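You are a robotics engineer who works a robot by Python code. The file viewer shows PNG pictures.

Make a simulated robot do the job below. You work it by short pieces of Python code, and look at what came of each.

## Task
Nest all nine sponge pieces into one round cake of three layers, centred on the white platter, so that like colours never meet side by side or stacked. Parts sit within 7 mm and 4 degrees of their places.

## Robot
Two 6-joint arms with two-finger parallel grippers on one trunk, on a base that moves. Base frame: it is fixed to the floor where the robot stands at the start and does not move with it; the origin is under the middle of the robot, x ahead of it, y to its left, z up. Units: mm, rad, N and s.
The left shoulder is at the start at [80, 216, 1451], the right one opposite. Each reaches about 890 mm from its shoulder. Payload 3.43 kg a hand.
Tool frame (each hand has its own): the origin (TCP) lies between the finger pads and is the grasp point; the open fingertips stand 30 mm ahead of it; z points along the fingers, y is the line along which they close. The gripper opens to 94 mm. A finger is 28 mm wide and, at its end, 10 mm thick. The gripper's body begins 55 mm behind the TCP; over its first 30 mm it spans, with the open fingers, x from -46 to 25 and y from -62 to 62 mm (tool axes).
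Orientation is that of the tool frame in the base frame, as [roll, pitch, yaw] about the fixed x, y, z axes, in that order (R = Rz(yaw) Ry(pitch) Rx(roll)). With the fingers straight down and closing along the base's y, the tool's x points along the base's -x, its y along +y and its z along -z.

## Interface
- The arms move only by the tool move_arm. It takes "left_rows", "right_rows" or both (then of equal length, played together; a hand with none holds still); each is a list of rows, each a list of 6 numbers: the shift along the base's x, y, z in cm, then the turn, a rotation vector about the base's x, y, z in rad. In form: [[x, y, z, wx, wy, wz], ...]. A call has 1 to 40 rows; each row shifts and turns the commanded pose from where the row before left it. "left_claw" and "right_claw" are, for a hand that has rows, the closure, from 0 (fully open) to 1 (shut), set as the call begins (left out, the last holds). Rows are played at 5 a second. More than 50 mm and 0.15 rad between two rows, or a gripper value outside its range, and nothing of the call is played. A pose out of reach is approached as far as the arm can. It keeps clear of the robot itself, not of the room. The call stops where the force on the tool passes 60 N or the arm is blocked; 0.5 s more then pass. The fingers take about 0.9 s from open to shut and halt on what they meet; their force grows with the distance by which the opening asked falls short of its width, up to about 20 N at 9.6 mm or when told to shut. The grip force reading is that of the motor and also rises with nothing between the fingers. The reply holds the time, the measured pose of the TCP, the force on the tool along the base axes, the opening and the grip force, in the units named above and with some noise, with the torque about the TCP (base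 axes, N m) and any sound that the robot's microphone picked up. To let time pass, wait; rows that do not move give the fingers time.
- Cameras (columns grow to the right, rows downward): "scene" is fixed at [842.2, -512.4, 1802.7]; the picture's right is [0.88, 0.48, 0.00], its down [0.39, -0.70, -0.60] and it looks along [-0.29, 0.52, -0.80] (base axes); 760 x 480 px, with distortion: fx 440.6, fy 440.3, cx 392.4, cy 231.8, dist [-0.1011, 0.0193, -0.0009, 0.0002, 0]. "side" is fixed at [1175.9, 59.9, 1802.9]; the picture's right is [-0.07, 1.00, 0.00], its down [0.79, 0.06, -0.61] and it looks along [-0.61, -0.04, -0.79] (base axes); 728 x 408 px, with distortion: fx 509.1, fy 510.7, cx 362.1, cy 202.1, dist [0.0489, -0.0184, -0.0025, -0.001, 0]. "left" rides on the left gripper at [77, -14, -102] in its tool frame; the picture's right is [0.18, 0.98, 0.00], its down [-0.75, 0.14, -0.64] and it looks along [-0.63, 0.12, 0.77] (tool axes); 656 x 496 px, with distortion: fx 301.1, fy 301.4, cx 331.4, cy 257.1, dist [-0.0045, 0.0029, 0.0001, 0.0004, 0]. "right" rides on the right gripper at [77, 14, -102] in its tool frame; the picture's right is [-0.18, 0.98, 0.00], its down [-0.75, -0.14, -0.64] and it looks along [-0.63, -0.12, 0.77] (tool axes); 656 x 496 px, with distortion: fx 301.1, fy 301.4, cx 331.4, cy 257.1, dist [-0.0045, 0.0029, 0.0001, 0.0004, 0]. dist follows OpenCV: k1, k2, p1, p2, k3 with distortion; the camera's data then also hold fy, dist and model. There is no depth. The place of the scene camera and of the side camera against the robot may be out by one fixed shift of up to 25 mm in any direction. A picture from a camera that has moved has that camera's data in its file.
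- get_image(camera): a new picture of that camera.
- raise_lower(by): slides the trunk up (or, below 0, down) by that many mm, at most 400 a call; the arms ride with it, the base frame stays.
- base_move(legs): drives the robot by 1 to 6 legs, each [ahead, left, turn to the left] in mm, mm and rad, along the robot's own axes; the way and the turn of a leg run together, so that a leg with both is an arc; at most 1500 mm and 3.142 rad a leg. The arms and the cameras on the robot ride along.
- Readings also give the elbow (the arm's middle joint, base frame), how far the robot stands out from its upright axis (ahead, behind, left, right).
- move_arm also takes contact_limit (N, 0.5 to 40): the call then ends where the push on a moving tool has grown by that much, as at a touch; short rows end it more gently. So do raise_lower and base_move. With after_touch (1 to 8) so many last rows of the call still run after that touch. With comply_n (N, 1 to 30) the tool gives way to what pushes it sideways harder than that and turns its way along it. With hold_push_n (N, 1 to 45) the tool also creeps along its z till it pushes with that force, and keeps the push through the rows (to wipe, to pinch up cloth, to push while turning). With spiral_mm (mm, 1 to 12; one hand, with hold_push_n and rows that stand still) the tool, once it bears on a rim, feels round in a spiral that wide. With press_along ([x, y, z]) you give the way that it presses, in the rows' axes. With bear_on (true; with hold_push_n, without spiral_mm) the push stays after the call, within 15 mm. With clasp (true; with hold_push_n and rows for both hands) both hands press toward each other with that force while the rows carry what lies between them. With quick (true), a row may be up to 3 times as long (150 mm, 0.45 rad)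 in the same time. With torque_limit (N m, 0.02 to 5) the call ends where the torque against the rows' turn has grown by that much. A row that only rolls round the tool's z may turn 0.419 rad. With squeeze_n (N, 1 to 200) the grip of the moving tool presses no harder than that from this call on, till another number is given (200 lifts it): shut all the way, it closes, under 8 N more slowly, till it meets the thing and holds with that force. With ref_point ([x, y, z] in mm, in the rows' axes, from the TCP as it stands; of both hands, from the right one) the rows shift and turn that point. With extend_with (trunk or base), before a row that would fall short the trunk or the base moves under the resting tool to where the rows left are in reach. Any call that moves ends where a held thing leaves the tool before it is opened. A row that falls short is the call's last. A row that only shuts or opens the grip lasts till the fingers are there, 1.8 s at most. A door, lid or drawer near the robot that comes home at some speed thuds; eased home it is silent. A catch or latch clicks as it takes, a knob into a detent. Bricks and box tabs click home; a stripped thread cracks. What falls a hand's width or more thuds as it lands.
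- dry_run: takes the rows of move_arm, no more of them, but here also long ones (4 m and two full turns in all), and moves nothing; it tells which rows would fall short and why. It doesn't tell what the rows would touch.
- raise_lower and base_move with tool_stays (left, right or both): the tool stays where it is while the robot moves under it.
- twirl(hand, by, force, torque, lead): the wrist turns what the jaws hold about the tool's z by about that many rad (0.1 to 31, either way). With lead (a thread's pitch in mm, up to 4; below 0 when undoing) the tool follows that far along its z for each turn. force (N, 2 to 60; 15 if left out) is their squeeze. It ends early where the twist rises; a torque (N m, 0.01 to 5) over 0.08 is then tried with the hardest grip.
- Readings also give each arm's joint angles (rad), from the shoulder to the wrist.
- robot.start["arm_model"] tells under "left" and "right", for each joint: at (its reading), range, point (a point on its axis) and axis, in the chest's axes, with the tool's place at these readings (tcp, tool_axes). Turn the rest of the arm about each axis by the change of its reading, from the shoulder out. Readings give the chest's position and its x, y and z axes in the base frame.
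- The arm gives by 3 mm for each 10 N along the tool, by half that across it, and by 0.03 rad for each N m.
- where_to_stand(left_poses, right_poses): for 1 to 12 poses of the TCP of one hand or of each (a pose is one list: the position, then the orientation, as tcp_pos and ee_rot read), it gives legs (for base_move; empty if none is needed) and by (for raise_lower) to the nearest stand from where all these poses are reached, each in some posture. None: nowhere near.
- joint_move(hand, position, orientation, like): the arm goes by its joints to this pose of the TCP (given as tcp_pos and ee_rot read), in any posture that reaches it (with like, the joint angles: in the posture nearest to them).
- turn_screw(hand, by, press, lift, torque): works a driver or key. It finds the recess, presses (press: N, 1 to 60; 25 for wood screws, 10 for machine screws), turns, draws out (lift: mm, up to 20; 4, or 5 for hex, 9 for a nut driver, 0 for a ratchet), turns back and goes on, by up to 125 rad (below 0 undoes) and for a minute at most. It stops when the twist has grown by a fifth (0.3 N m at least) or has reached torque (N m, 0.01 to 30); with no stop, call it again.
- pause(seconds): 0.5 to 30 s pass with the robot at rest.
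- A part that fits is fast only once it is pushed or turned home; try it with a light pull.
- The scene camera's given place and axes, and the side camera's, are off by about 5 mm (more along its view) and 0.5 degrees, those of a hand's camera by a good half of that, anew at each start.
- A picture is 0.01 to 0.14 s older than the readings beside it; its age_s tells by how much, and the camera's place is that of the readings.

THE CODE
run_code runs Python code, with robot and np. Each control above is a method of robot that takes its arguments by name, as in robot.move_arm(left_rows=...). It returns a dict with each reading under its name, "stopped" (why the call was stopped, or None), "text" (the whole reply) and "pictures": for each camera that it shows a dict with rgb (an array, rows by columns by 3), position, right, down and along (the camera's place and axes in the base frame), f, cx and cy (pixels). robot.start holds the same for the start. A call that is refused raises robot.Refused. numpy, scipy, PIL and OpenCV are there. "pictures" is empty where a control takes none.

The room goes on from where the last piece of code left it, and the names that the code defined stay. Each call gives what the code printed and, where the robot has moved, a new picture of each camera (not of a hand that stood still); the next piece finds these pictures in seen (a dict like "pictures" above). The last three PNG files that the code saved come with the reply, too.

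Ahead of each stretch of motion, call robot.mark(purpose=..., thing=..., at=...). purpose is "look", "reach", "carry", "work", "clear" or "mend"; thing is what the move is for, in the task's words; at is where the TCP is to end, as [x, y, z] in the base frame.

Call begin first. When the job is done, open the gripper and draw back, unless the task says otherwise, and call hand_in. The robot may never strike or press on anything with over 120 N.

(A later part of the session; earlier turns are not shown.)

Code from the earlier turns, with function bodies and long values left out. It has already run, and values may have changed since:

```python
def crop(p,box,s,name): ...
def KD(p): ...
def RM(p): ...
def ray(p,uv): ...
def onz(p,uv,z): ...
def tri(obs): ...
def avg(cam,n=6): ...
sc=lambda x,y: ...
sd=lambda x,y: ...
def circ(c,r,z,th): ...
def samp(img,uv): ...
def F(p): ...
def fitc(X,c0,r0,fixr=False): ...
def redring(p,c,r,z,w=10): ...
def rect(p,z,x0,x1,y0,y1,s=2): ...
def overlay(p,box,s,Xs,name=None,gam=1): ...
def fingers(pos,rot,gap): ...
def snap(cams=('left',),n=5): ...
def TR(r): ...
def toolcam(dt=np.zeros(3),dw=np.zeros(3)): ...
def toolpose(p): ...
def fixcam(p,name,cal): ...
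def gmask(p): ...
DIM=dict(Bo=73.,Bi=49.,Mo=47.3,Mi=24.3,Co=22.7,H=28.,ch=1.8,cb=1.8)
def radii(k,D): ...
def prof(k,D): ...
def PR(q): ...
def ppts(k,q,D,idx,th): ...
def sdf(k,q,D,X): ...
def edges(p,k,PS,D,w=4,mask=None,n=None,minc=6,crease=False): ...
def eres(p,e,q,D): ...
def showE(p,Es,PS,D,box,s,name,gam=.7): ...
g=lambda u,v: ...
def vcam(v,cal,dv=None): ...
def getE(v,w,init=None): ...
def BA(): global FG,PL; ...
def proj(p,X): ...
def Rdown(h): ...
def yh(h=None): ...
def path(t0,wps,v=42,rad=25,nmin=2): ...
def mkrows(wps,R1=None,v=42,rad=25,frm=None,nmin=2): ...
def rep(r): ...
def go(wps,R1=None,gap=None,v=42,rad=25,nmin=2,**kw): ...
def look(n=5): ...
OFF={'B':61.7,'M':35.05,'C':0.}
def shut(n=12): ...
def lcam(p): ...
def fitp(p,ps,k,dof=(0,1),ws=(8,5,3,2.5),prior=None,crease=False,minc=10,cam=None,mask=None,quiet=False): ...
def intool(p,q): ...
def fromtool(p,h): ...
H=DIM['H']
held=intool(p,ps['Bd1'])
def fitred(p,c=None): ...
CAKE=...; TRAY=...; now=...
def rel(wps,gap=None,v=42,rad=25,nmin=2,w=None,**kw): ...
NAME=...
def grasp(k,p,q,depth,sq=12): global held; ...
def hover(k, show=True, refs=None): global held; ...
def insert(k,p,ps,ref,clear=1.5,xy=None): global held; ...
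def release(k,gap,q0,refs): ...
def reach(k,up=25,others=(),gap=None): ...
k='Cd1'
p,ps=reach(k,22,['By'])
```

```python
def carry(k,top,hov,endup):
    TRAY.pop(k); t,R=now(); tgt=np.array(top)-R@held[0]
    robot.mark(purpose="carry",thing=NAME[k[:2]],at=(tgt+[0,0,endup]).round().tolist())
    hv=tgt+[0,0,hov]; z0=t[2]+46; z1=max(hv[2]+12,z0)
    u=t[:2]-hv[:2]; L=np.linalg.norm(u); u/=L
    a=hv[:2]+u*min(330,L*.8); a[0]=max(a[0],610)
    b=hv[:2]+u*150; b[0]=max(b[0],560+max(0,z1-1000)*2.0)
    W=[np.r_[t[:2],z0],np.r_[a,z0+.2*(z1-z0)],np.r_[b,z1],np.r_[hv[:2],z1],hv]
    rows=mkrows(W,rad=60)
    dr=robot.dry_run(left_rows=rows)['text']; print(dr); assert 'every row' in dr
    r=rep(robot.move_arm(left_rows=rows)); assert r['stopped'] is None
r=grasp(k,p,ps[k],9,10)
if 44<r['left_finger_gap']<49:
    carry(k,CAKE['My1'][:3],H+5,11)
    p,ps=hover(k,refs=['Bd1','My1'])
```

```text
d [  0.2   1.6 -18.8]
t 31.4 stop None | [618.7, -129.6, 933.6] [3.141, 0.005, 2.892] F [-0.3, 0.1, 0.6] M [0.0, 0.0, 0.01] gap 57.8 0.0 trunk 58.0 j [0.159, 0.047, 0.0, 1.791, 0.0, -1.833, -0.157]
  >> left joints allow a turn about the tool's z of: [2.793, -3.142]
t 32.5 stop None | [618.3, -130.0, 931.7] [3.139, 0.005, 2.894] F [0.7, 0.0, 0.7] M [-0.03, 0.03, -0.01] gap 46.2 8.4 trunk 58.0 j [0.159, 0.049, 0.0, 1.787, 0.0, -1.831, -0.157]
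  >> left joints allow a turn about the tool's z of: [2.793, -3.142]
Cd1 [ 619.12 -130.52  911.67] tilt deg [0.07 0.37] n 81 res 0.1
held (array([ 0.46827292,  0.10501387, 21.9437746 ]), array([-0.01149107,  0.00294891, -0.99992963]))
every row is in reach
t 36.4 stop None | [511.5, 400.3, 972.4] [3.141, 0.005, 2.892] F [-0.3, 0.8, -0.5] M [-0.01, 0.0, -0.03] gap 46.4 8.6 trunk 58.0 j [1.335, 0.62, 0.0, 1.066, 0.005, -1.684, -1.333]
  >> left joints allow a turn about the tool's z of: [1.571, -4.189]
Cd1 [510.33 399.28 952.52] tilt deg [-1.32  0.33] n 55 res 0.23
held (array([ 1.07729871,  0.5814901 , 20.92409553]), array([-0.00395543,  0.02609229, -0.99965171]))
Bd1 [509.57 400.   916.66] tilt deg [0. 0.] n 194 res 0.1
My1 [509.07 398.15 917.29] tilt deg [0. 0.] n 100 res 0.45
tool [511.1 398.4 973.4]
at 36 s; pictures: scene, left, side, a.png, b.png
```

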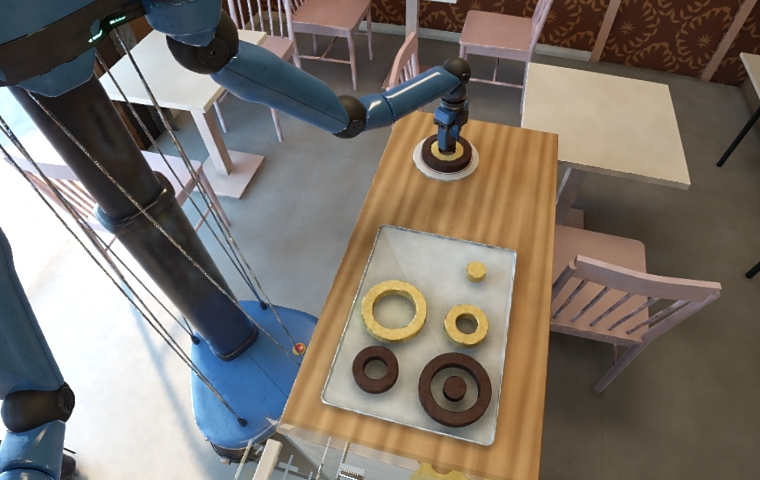

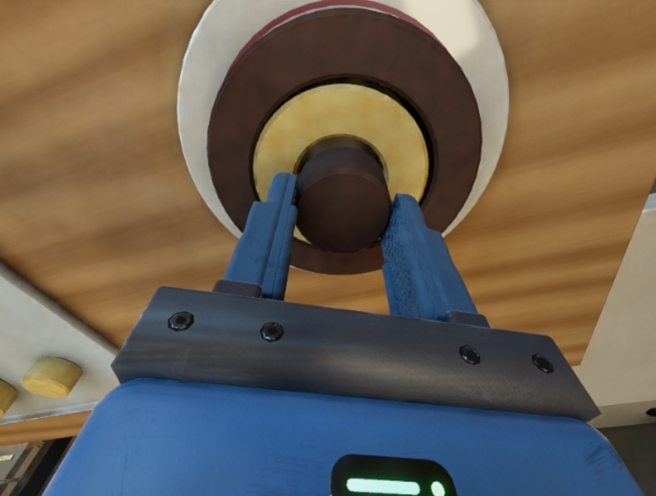

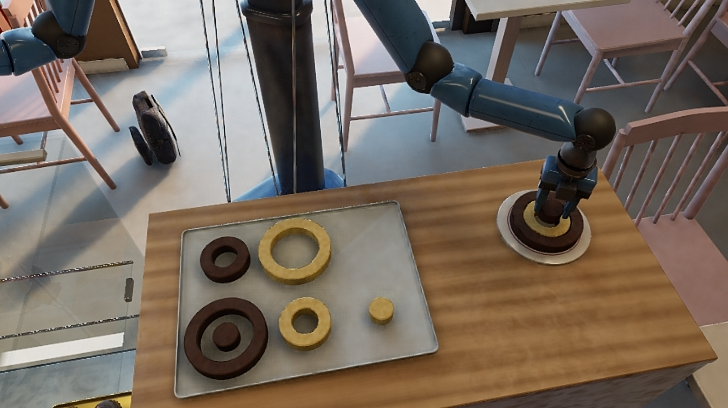

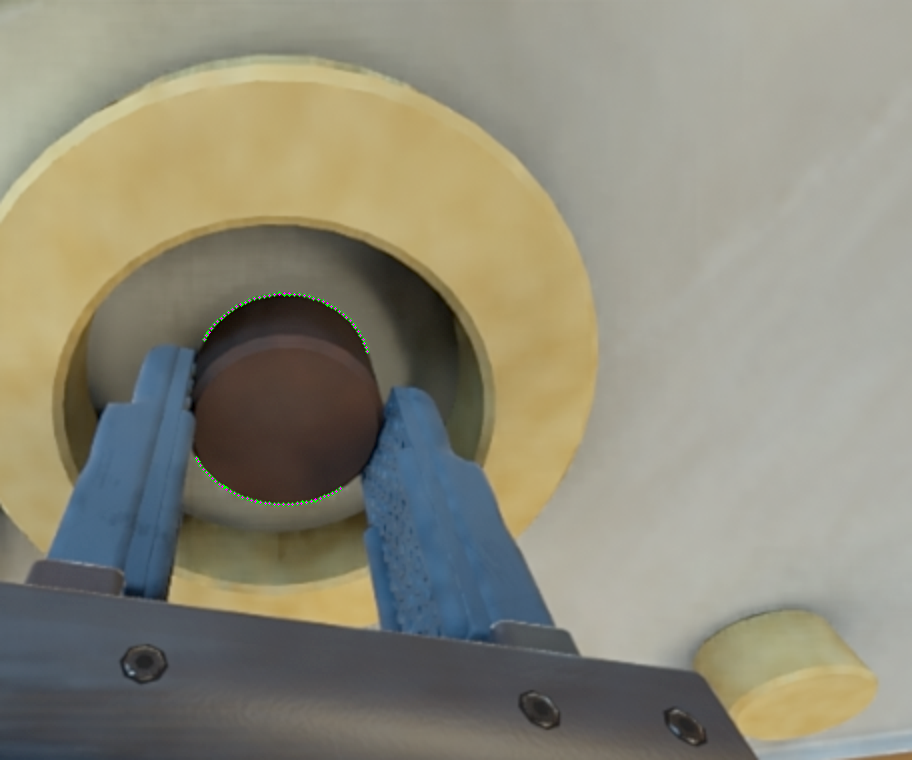

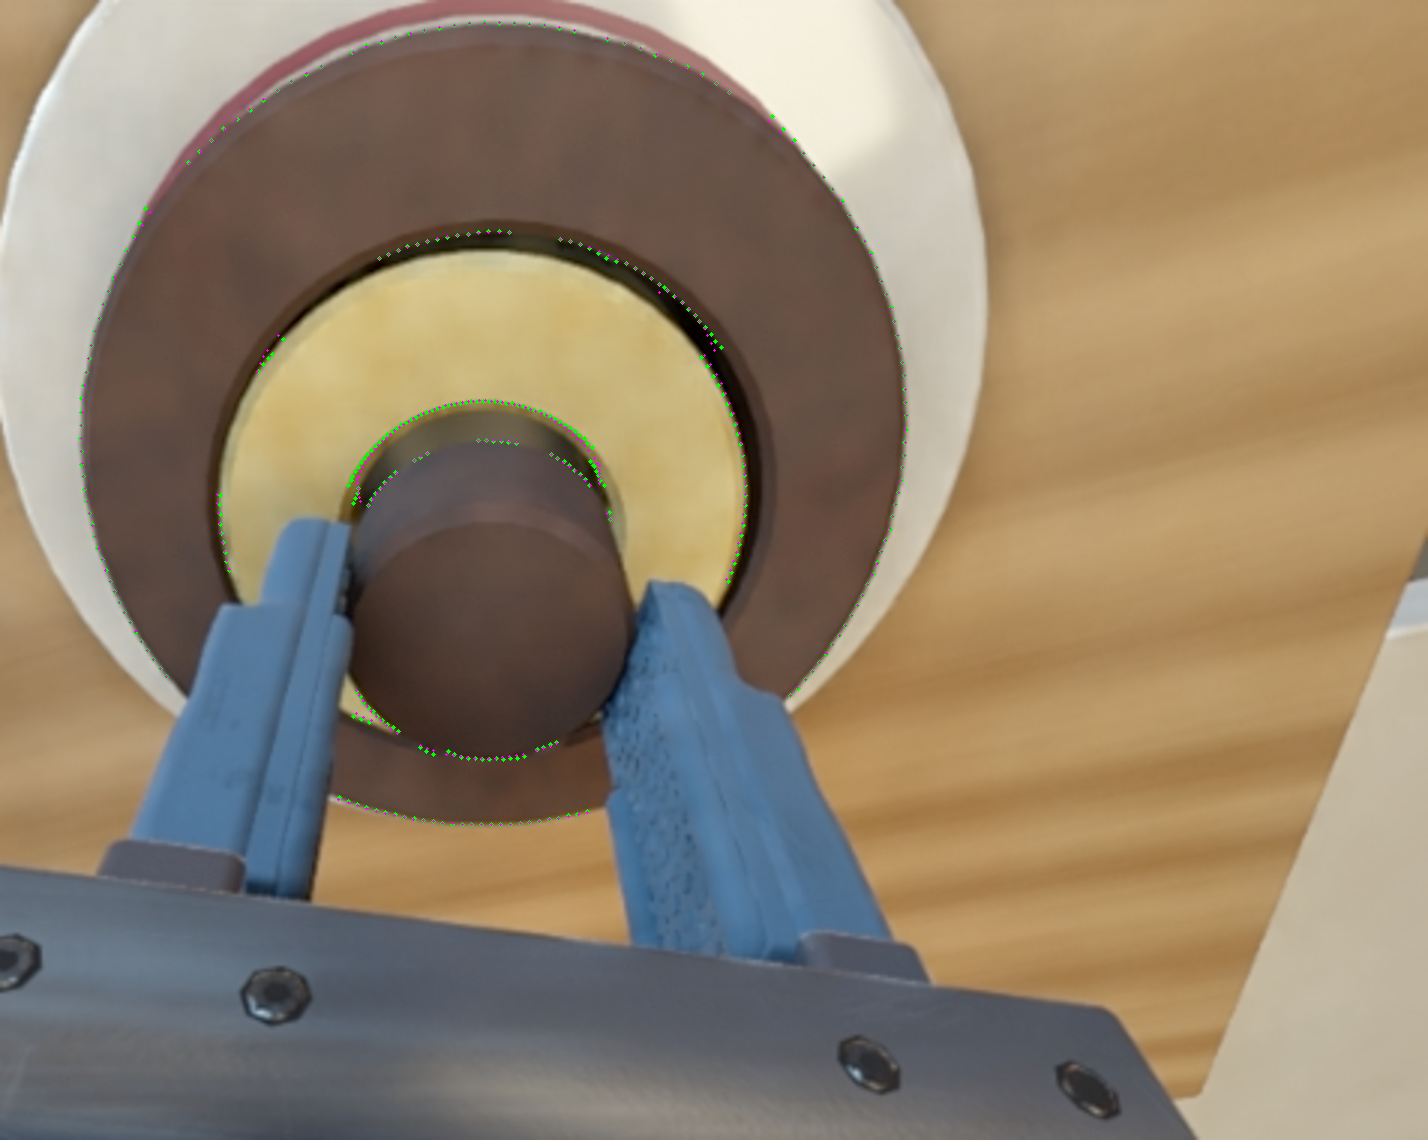

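```python
_edges=edges; ONLY=[None]
def edges(*a,**kw):
    e=_edges(*a,**kw)
    if e is not None and ONLY[0] is not None:
        m=np.isin(e['idx'],ONLY[0])
        if not m.any(): return None
        e={kk:(v if kk=='k' else v[m]) for kk,v in e.items()}
    return e
def midfit(p,ps,m,b):
    ps[m][2]=ps[b][2]; ONLY[0]=[0,1]
    try: e=fitp(p,ps,m,(0,1),ws=(3,2.5))
    finally: ONLY[0]=None
    print('rel to outer',(ps[m]-ps[b])[:2].round(2)); return e
midfit(p,ps,'My1','Bd1'); ps[k]=fromtool(p,held); print(ps[k])
r=insert(k,p,ps,'My1')
p,ps=hover(k,refs=['Bd1','My1'])
```

```text
My1 [510.25 398.46 916.66] tilt deg [0. 0.] n 29 res 0.19
rel to outer [ 0.68 -1.54]
[5.10808877e+02 3.98672321e+02 9.51499180e+02 1.18904218e-03
 7.41963050e-03]
d [ -0.42  -0.24 -25.28]
t 38.4 stop None | [510.2, 399.6, 946.7] [3.139, 0.005, 2.894] F [-0.6, -0.3, 0.4] M [-0.03, 0.02, 0.0] gap 46.4 9.4 trunk 58.0 j [1.337, 0.627, 0.0, 0.976, 0.005, -1.6, -1.335]
  >> left joints allow a turn about the tool's z of: [1.571, -4.189]
Cd1 [510.52 398.93 926.87] tilt deg [0.13 0.61] n 26 res 0.07
held (array([ 8.57039308e-01, -1.17645846e-02,  2.12641547e+01]), array([-1.37867826e-02,  3.09892140e-04, -9.99904910e-01]))
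Bd1 [509.93 399.01 916.46] tilt deg [0. 0.] n 179 res 0.11
My1 [509.18 396.88 918.46] tilt deg [0. 0.] n 97 res 0.25
tool [511.3 398.8 948.1]
at 38 s; pictures: scene, left, side, b.png
```

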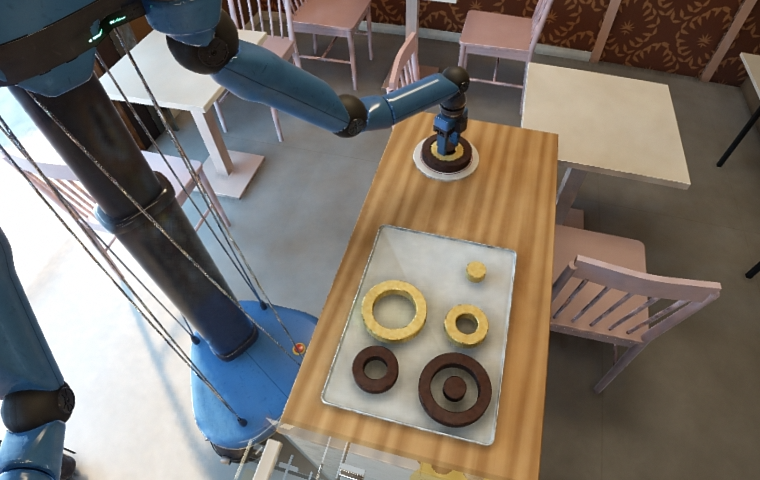

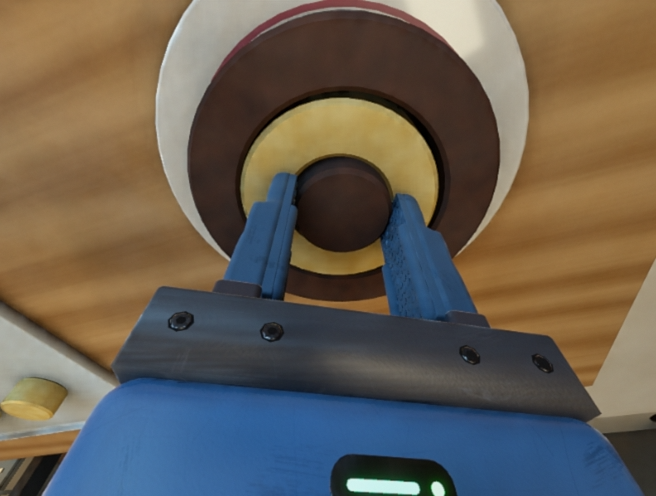

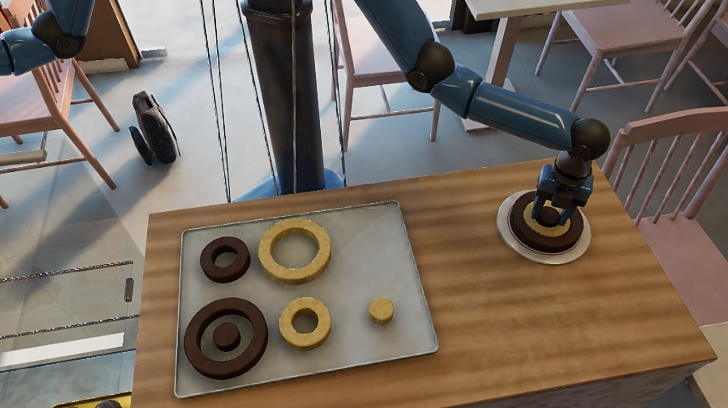

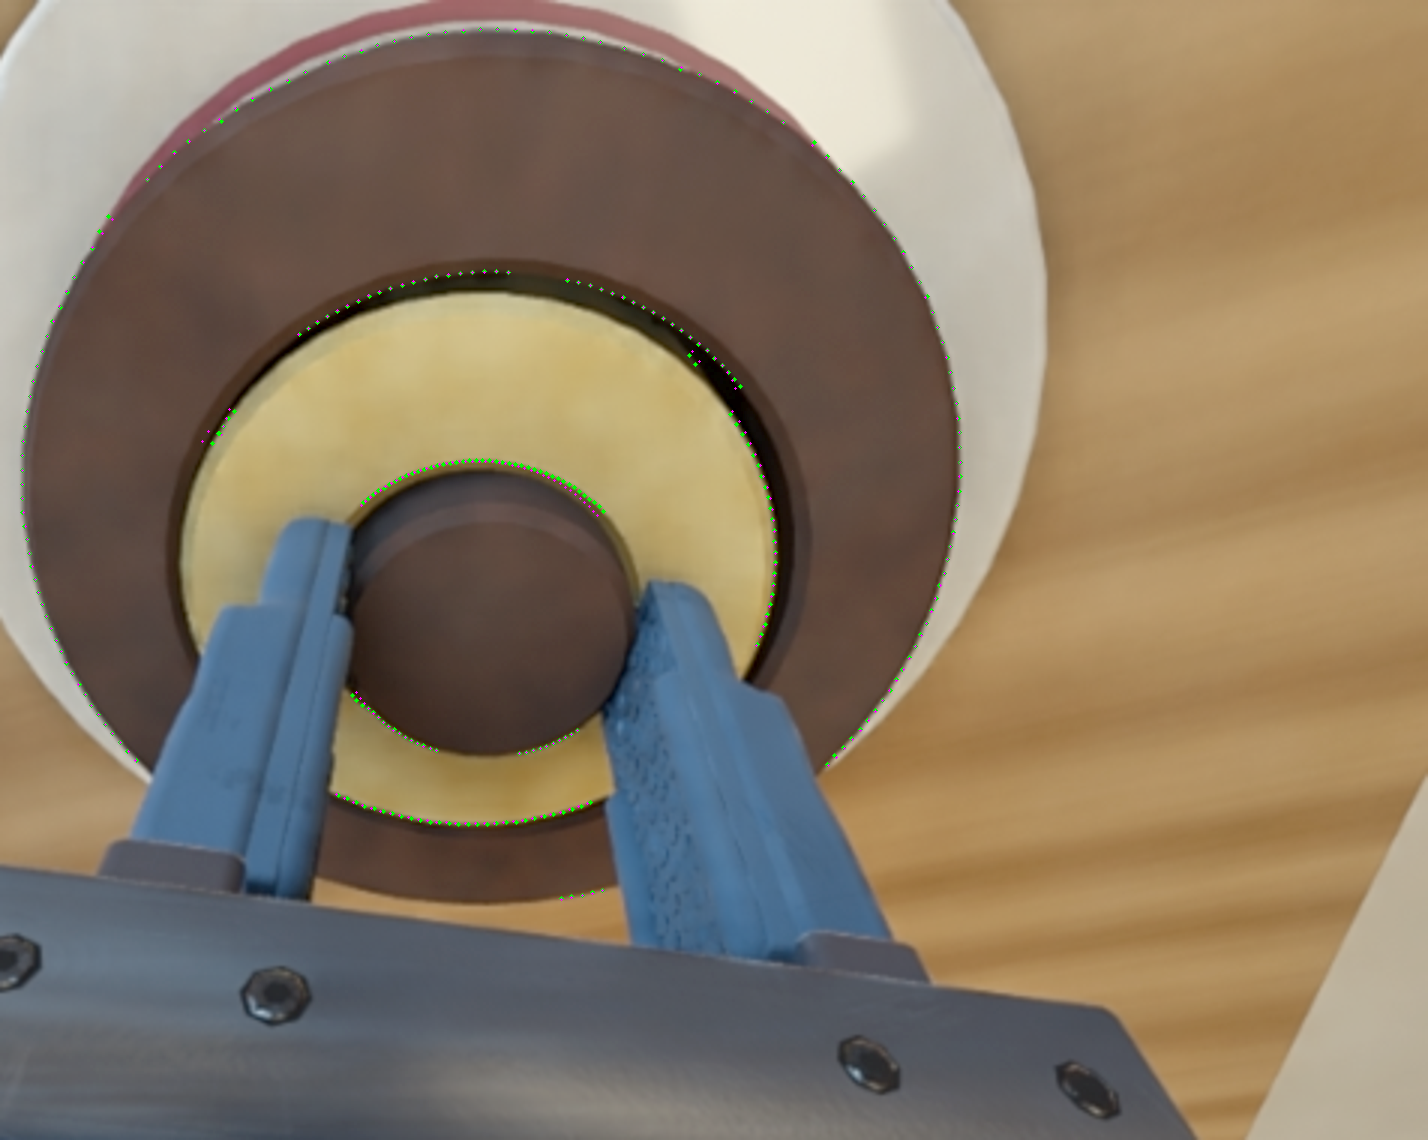

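```python
p,ps=release('Cd1',56,CAKE['My1'],['Bd1','My1'])
```

```text
t 39.2 stop None | [510.2, 399.3, 946.3] [3.141, 0.003, 2.892] F [-0.1, 0.3, 0.5] M [0.04, -0.01, 0.01] gap 56.5 0.0 trunk 58.0 j [1.335, 0.627, 0.0, 0.976, 0.003, -1.6, -1.333]
  >> left joints allow a turn about the tool's z of: [1.571, -4.189]
Bd1 [509.95 399.05 916.38] tilt deg [0. 0.] n 178 res 0.11
My1 [510.9  397.53 916.75] tilt deg [0. 0.] n 82 res 0.17
Cd1 [506.56 397.43 923.73] tilt deg [0. 0.] n 66 res 0.09
red (array([510.59821033, 398.54387316, 893.57449797]), 37, np.float64(0.07027658351382371))
at 39 s; pictures: scene, left, side, b.png
```

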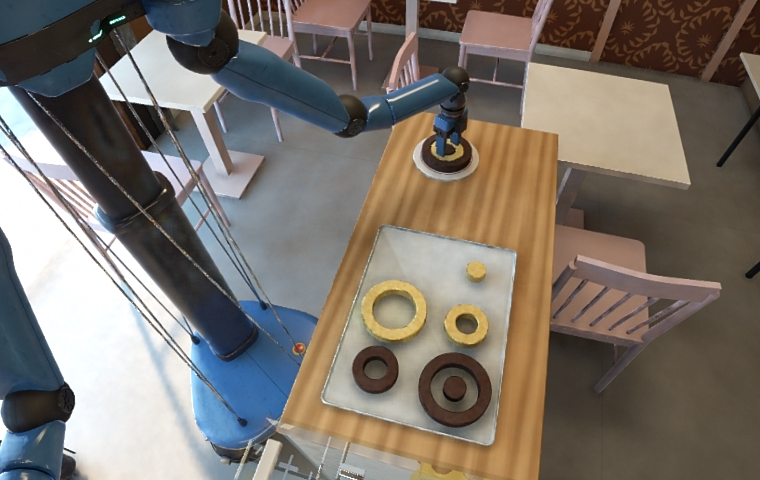

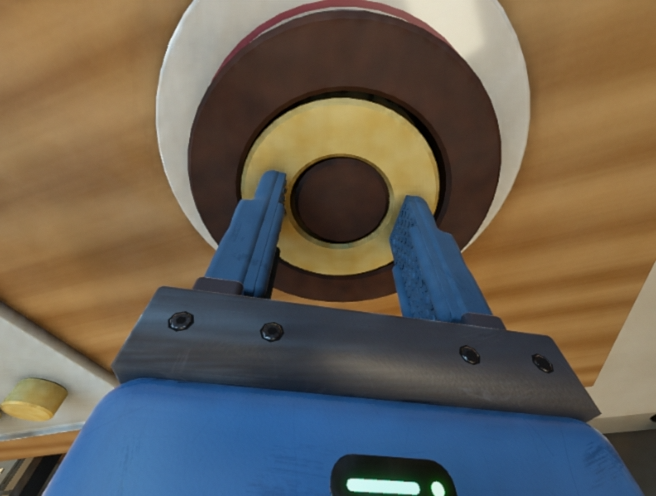

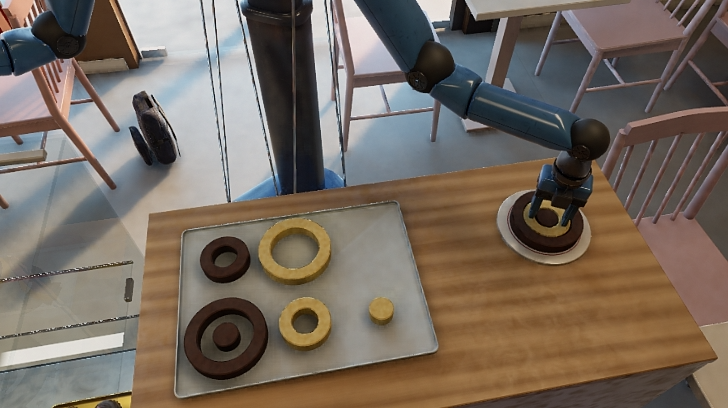

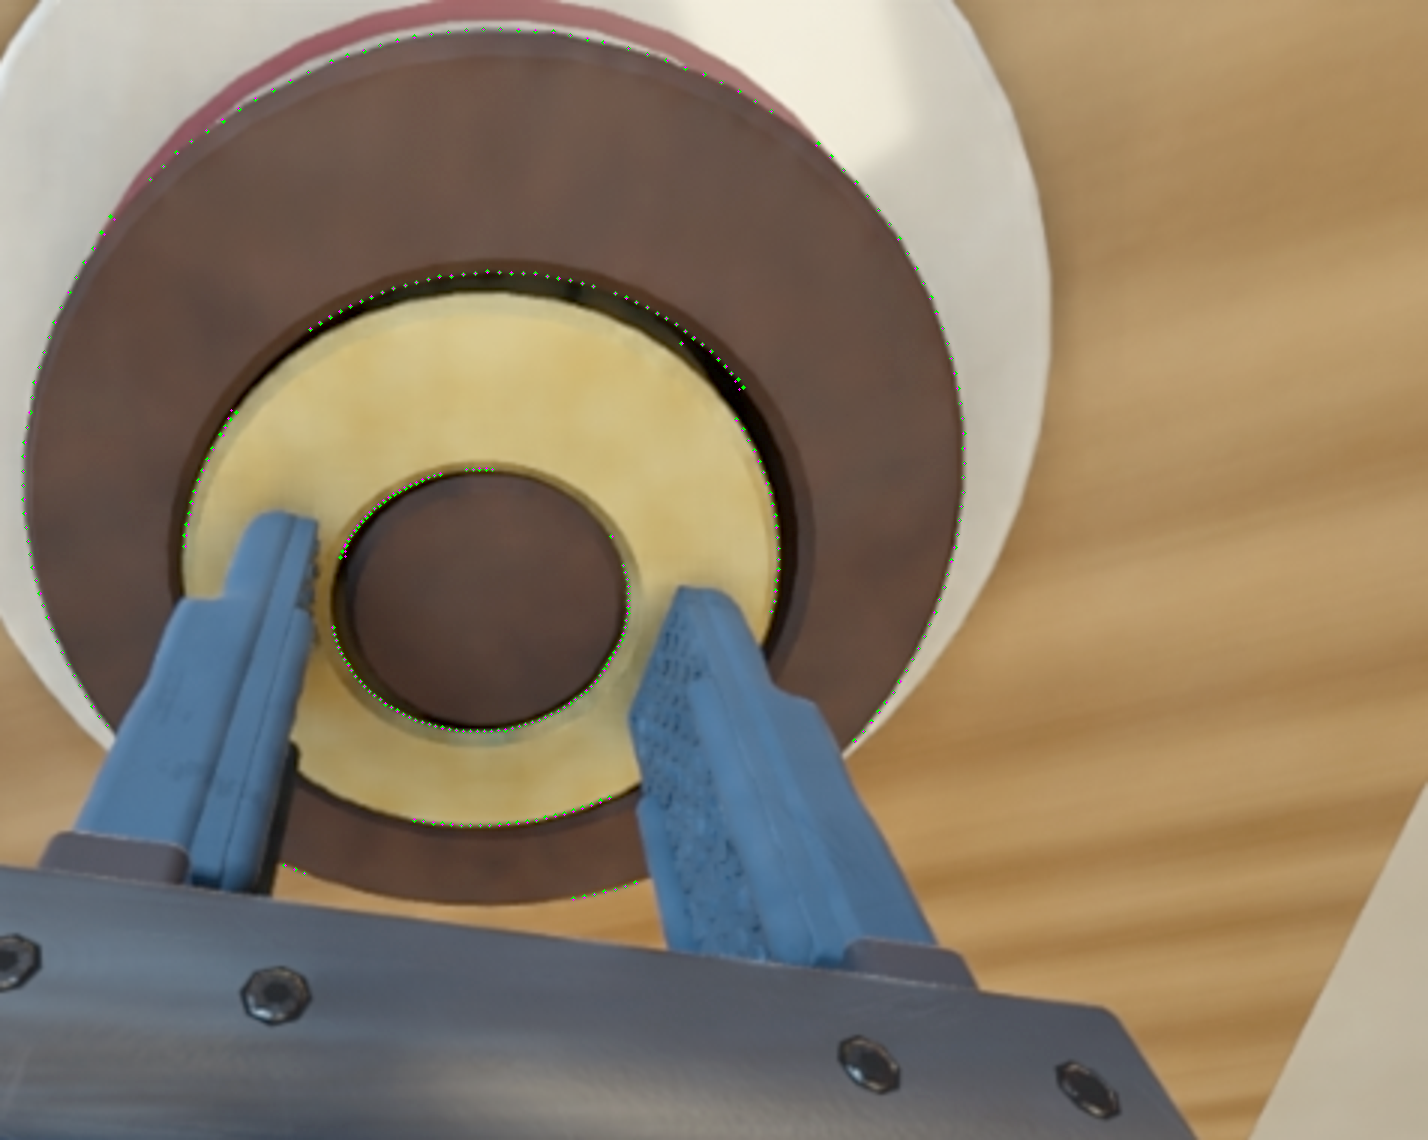

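```python
CAKE['Cd1']=CAKE['My1']+np.r_[0,.8,0,0,0]
k='By'; p,ps=reach(k,22,['Md'],gap=42)
assert np.linalg.norm(ps[k][:3]-TRAY[k][:3])<4
r=grasp(k,p,ps[k],19,12)
if 23<r['left_finger_gap']<28:
    carry(k,CAKE['Bd1'][:3]+[0,0,H],8,0)
    p,ps=hover(k,refs=['Bd1','My1']); print(fitred(p))
```

```text
t 43.3 stop None | [608.6, -190.1, 950.0] [3.139, 0.001, 2.895] F [0.3, 0.0, 0.1] M [0.03, 0.02, 0.01] gap 42.5 0.1 trunk 58.0 j [-0.01, 0.061, 0.0, 1.829, -0.002, -1.888, 0.012]
  >> left joints allow a turn about the tool's z of: [2.967, -2.967]
By [ 623.22 -132.75  911.76] tilt deg [0. 0.] n 300 res 0.11
Md [ 654.4  -272.31  912.5 ] tilt deg [0. 0.] n 122 res 0.11
[ 609.42441919 -191.46335825  951.19243098] (array([ 0.98964187, 60.26847891, 39.49155121]), array([-0.00101331,  0.00101453, -0.99999897]))
d [ -1.3  -1.1 -28.5]
t 44.6 stop None | [607.2, -192.6, 922.2] [3.14, 0.003, 2.895] F [0.4, 0.2, 0.1] M [0.03, -0.02, -0.02] gap 42.5 0.1 trunk 58.0 j [-0.016, 0.045, 0.0, 1.759, 0.0, -1.799, 0.017]
  >> left joints allow a turn about the tool's z of: [2.967, -2.967]
t 45.8 stop None | [607.4, -192.9, 922.5] [3.14, 0.003, 2.895] F [-0.6, -0.5, 0.3] M [0.02, -0.01, 0.03] gap 25.7 11.9 trunk 58.0 j [-0.016, 0.047, 0.0, 1.758, 0.0, -1.801, 0.019]
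  >> left joints allow a turn about the tool's z of: [2.967, -2.967]
By [ 624.15 -133.98  911.19] tilt deg [ 0.64 -0.68] n 208 res 0.31
held (array([ 0.21179812, 61.8140553 , 12.71505666]), array([ 0.00664152, -0.01186471, -0.99990756]))
every row is in reach
t 49.7 stop None | [494.9, 340.9, 962.8] [-3.137, 0.004, 2.892] F [-0.3, -0.1, -0.5] M [-0.08, 0.02, -0.01] gap 25.7 11.3 trunk 58.0 j [1.307, 0.426, 0.0, 1.361, 0.003, -1.789, -1.306]
  >> left joints allow a turn about the tool's z of: [1.571, -4.189]
By [512.6  398.38 951.84] tilt deg [-0.35  0.32] n 184 res 0.17
held (array([-2.09699727, 61.68559468, 11.6747115 ]), array([-0.00533337,  0.00607419, -0.99996733]))
Bd1 [509.98 399.58 916.47] tilt deg [0. 0.] n 60 res 0.1
My1 [511.1  397.98 916.57] tilt deg [0. 0.] n 100 res 0.11
tool [495.5 339.1 963.6]
(array([510.50447037, 398.99659693, 889.3530516 ]), 56, np.float64(0.04903002365144005))
at 50 s; pictures: scene, left, side, a.png, b.png
```

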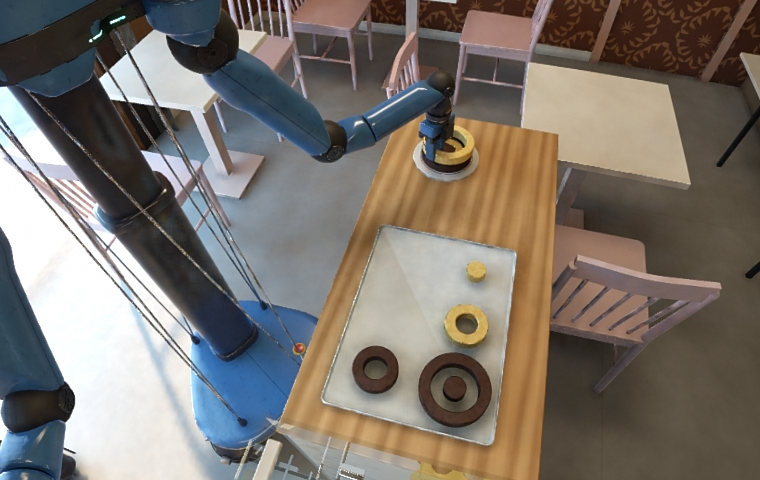

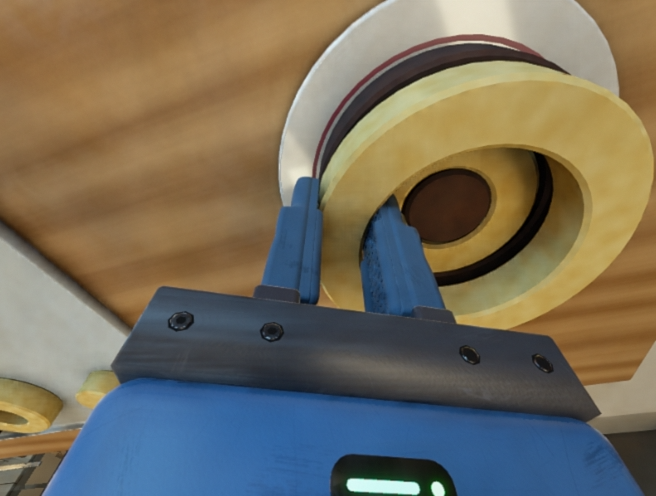

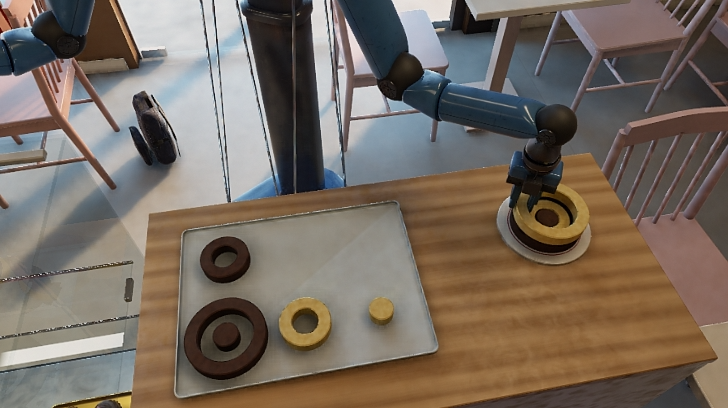

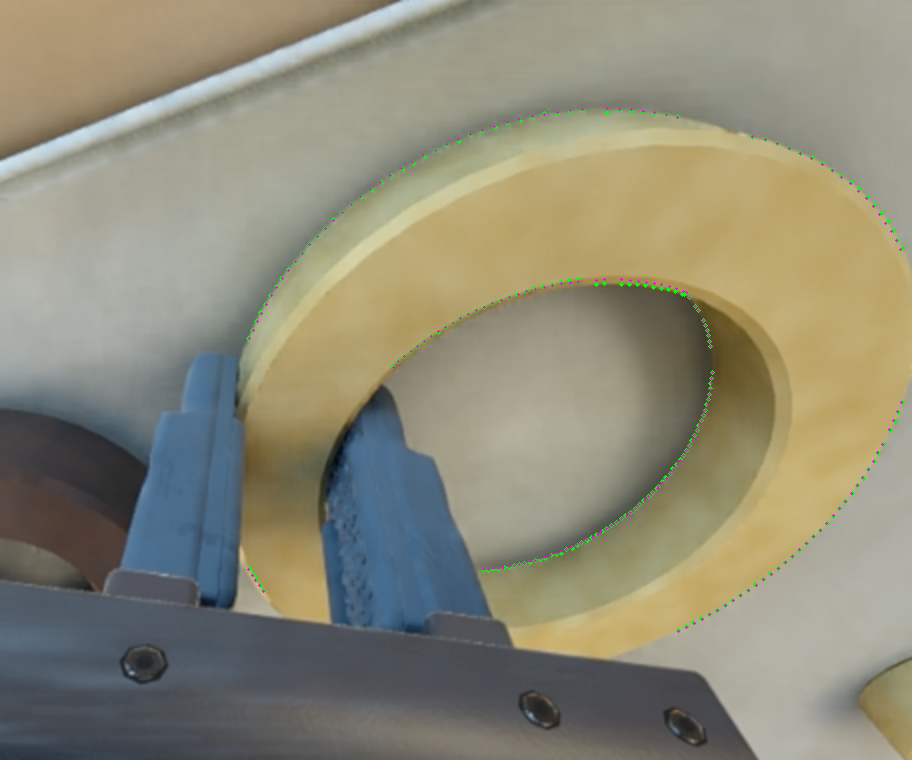

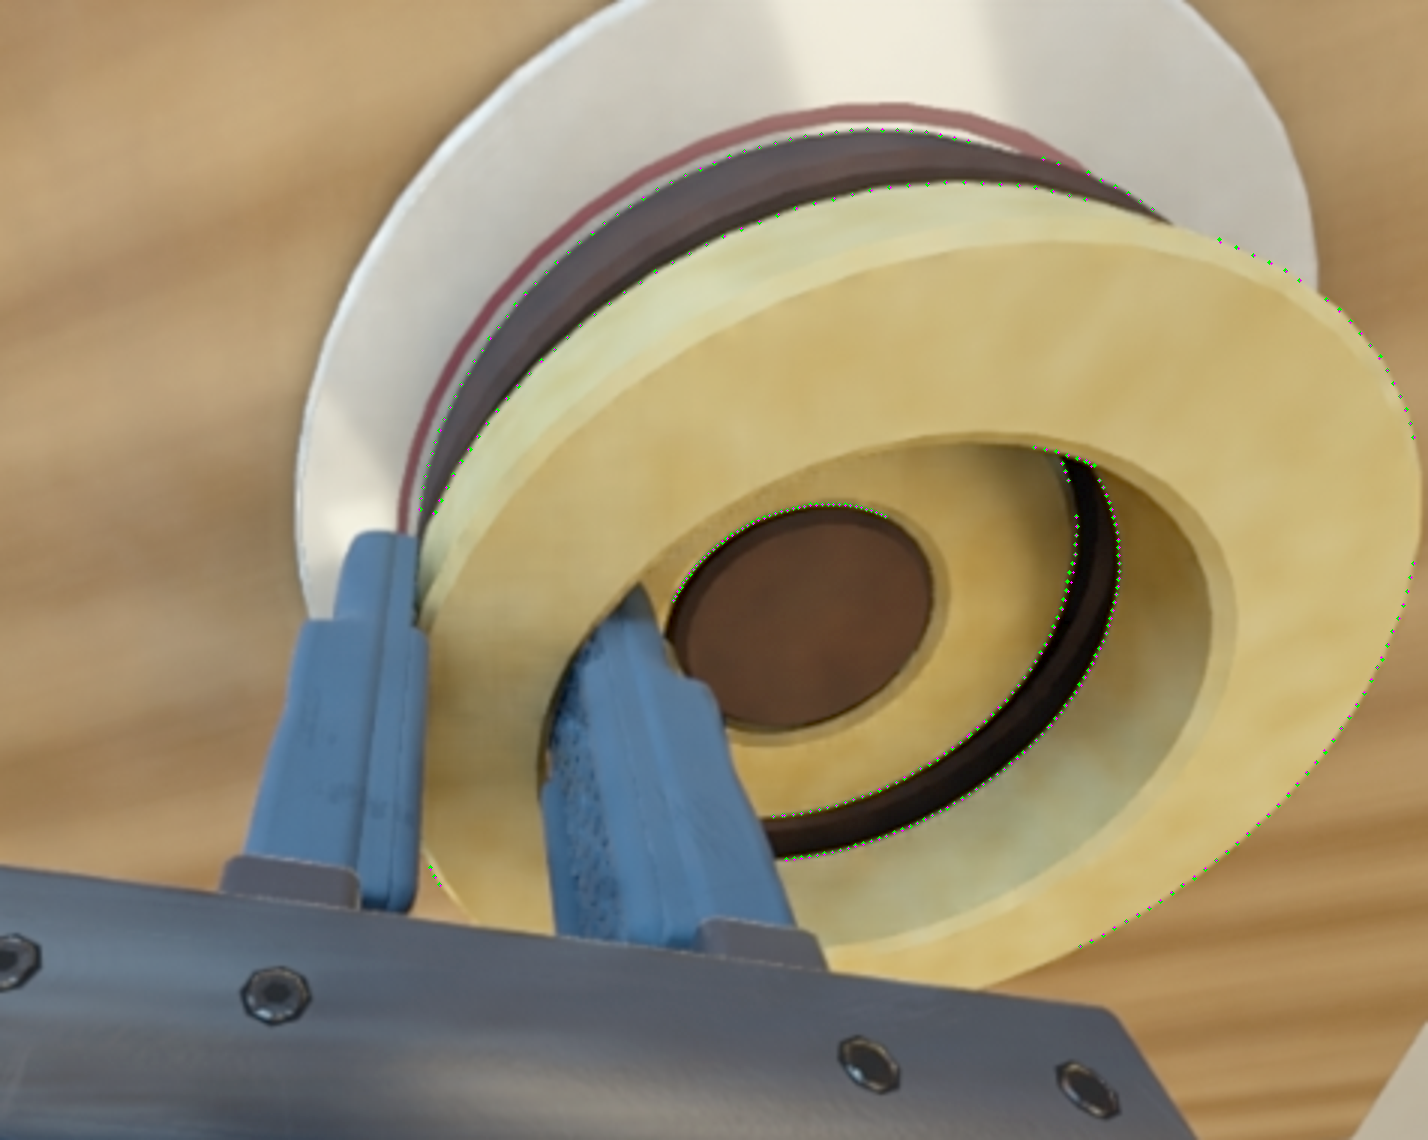

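```python
def setdown(k,p,ps,ref,xy=None,extra=.7):
    global held
    held=intool(p,ps[k]); bot=ps[k][:3]+PR(ps[k])@[0,0,-H]
    d=np.r_[(ps[ref][:2] if xy is None else xy)-bot[:2],ps[ref][2]-bot[2]-extra]; print('d',d.round(2))
    return rel([[d[0],d[1],-3],d],v=5,rad=2,contact_limit=3)
r=setdown(k,p,ps,'Bd1',xy=np.array([510.3,399.3]))
p,ps=hover(k,refs=['Bd1','My1']); print(fitred(p))
```

```text
d [-2.15  1.09 -8.34]
t 50.9 stop None | [492.6, 342.2, 956.0] [-3.139, 0.005, 2.894] F [1.3, -0.5, -0.6] M [-0.08, 0.02, -0.02] gap 25.7 11.5 trunk 58.0 j [1.312, 0.422, 0.0, 1.347, 0.003, -1.77, -1.311]
  >> left joints allow a turn about the tool's z of: [1.571, -4.189]
By [509.85 401.26 945.18] tilt deg [-0.44  0.24] n 181 res 0.19
held (array([-2.08213424, 61.71790018, 11.64730272]), array([-0.00437733,  0.0063862 , -0.99997003]))
Bd1 [509.7  401.32 915.43] tilt deg [0. 0.] n 51 res 0.09
My1 [510.84 399.78 915.7 ] tilt deg [0. 0.] n 91 res 0.15
tool [492.8 341.9 957. ]
(array([510.15162792, 400.7075808 , 888.65807432]), 54, np.float64(0.03901241930419985))
at 51 s; pictures: scene, left, side, b.png
```

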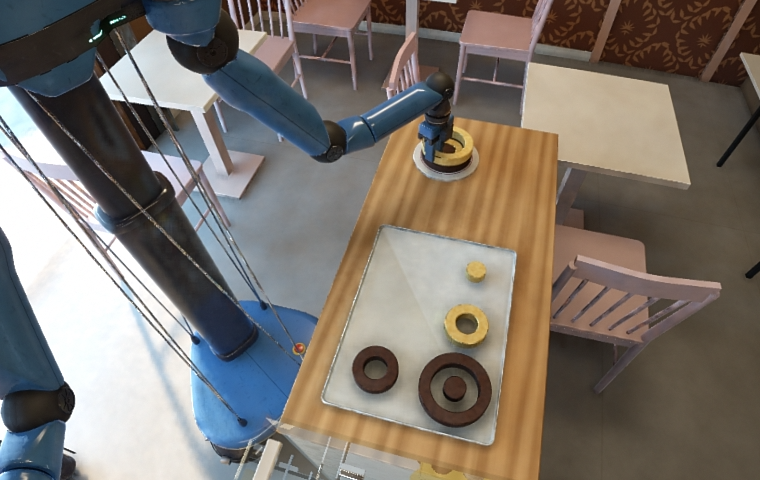

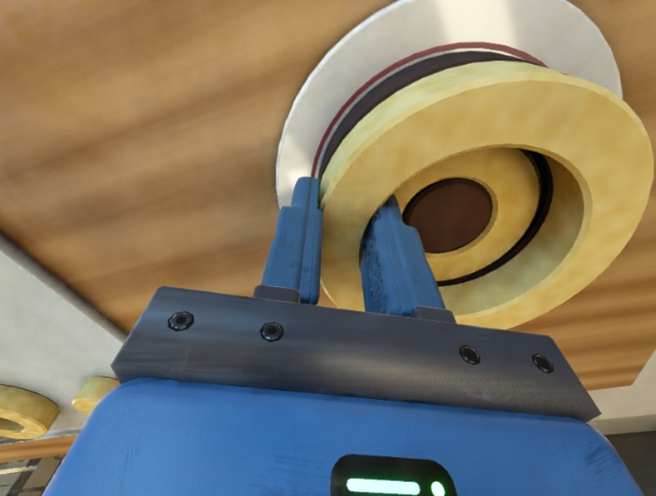

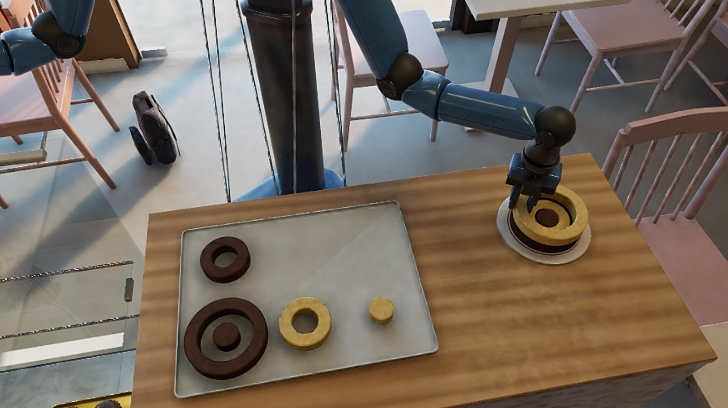

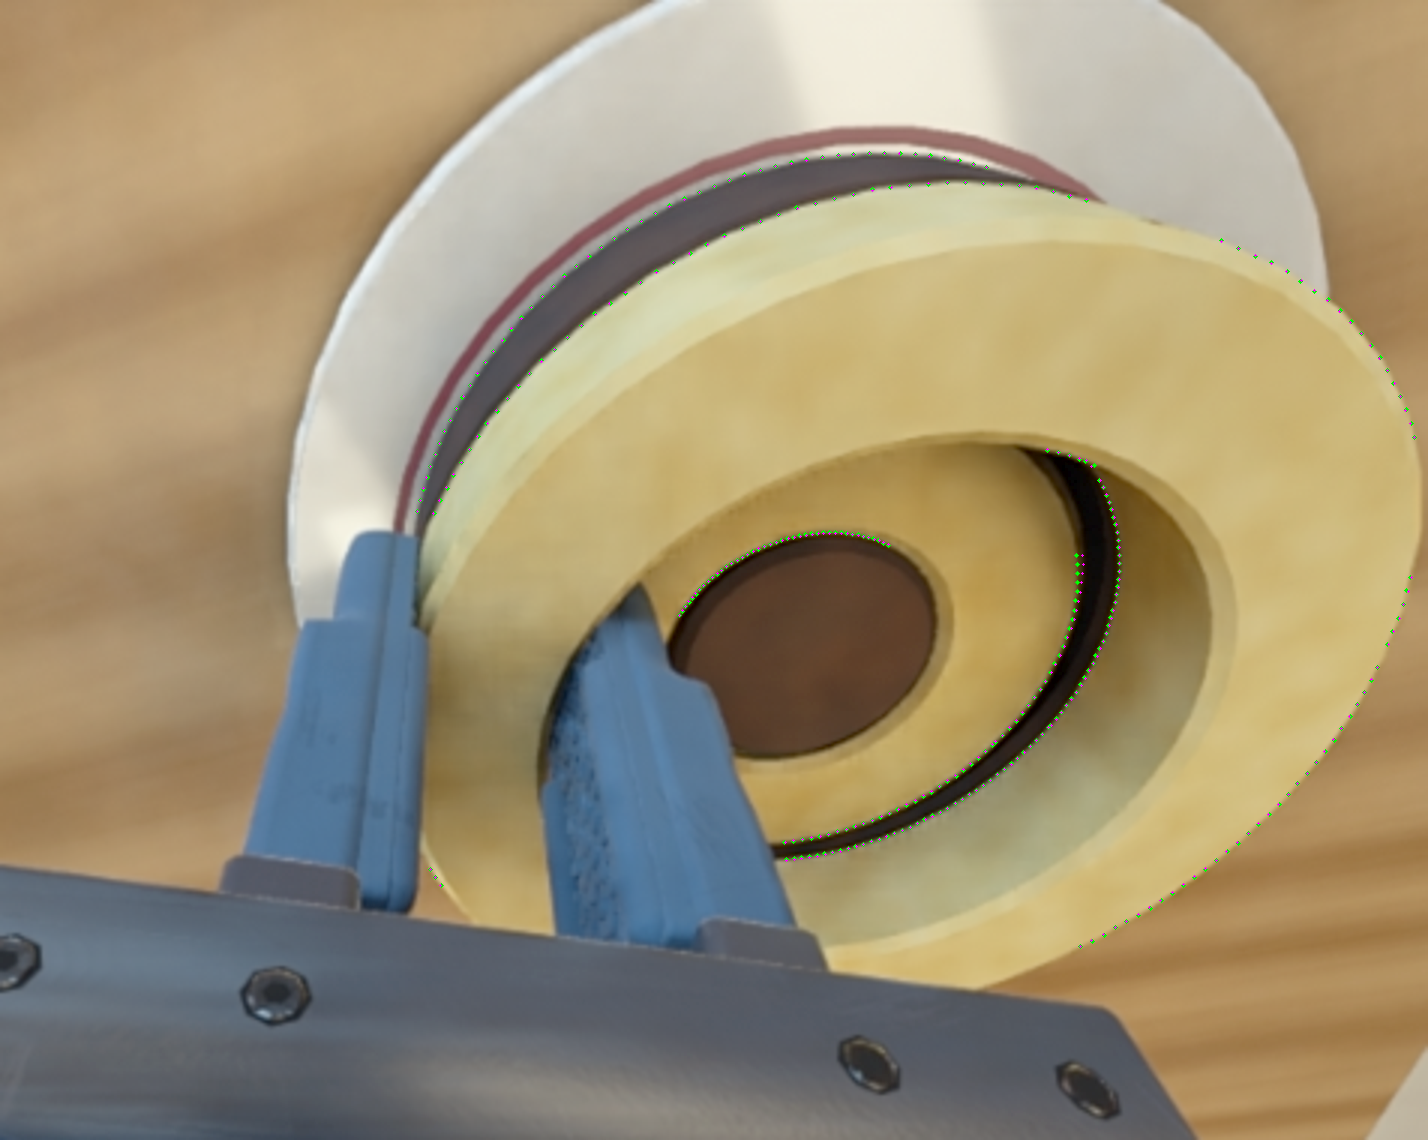

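```python
r=rel([[0,0,-2.3]],v=5,nmin=1,contact_limit=3)
p,ps=release('By',42,CAKE['Bd1']+np.r_[0,0,H,0,0],['Bd1','My1'])
```

```text
t 52.1 stop stopped in row 3 (left hand): the force on the tool changed by as much as was asked; the commanded pose now lies on the row's line, as far along as the tool got | [490.8, 342.5, 954.6] [-3.139, 0.005, 2.894] F [0.0, 0.8, -1.1] M [-0.05, 0.02, 0.01] gap 25.7 11.4 trunk 58.0 j [1.314, 0.422, 0.0, 1.344, 0.003, -1.766, -1.311]
  >> left joints allow a turn about the tool's z of: [1.571, -4.189]
  >> stopped in row 3 (left hand): the force on the tool changed by as much as was asked; the commanded pose now lies on the row's line, as far along as the tool got
t 52.9 stop None | [491.0, 342.4, 954.4] [-3.139, 0.005, 2.894] F [-0.6, -0.1, 0.6] M [-0.02, 0.0, 0.01] gap 41.7 0.1 trunk 58.0 j [1.314, 0.422, 0.0, 1.342, 0.003, -1.765, -1.311]
  >> left joints allow a turn about the tool's z of: [1.571, -4.189]
Bd1 [510.83 400.32 915.63] tilt deg [0. 0.] n 53 res 0.1
My1 [512.22 398.09 916.12] tilt deg [0. 0.] n 63 res 0.23
By [510.56 400.54 943.87] tilt deg [0. 0.] n 166 res 0.19
red (array([511.30986747, 399.74626941, 888.64004457]), 62, np.float64(0.03889645447291912))
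at 53 s; pictures: scene, left, side, b.png
```

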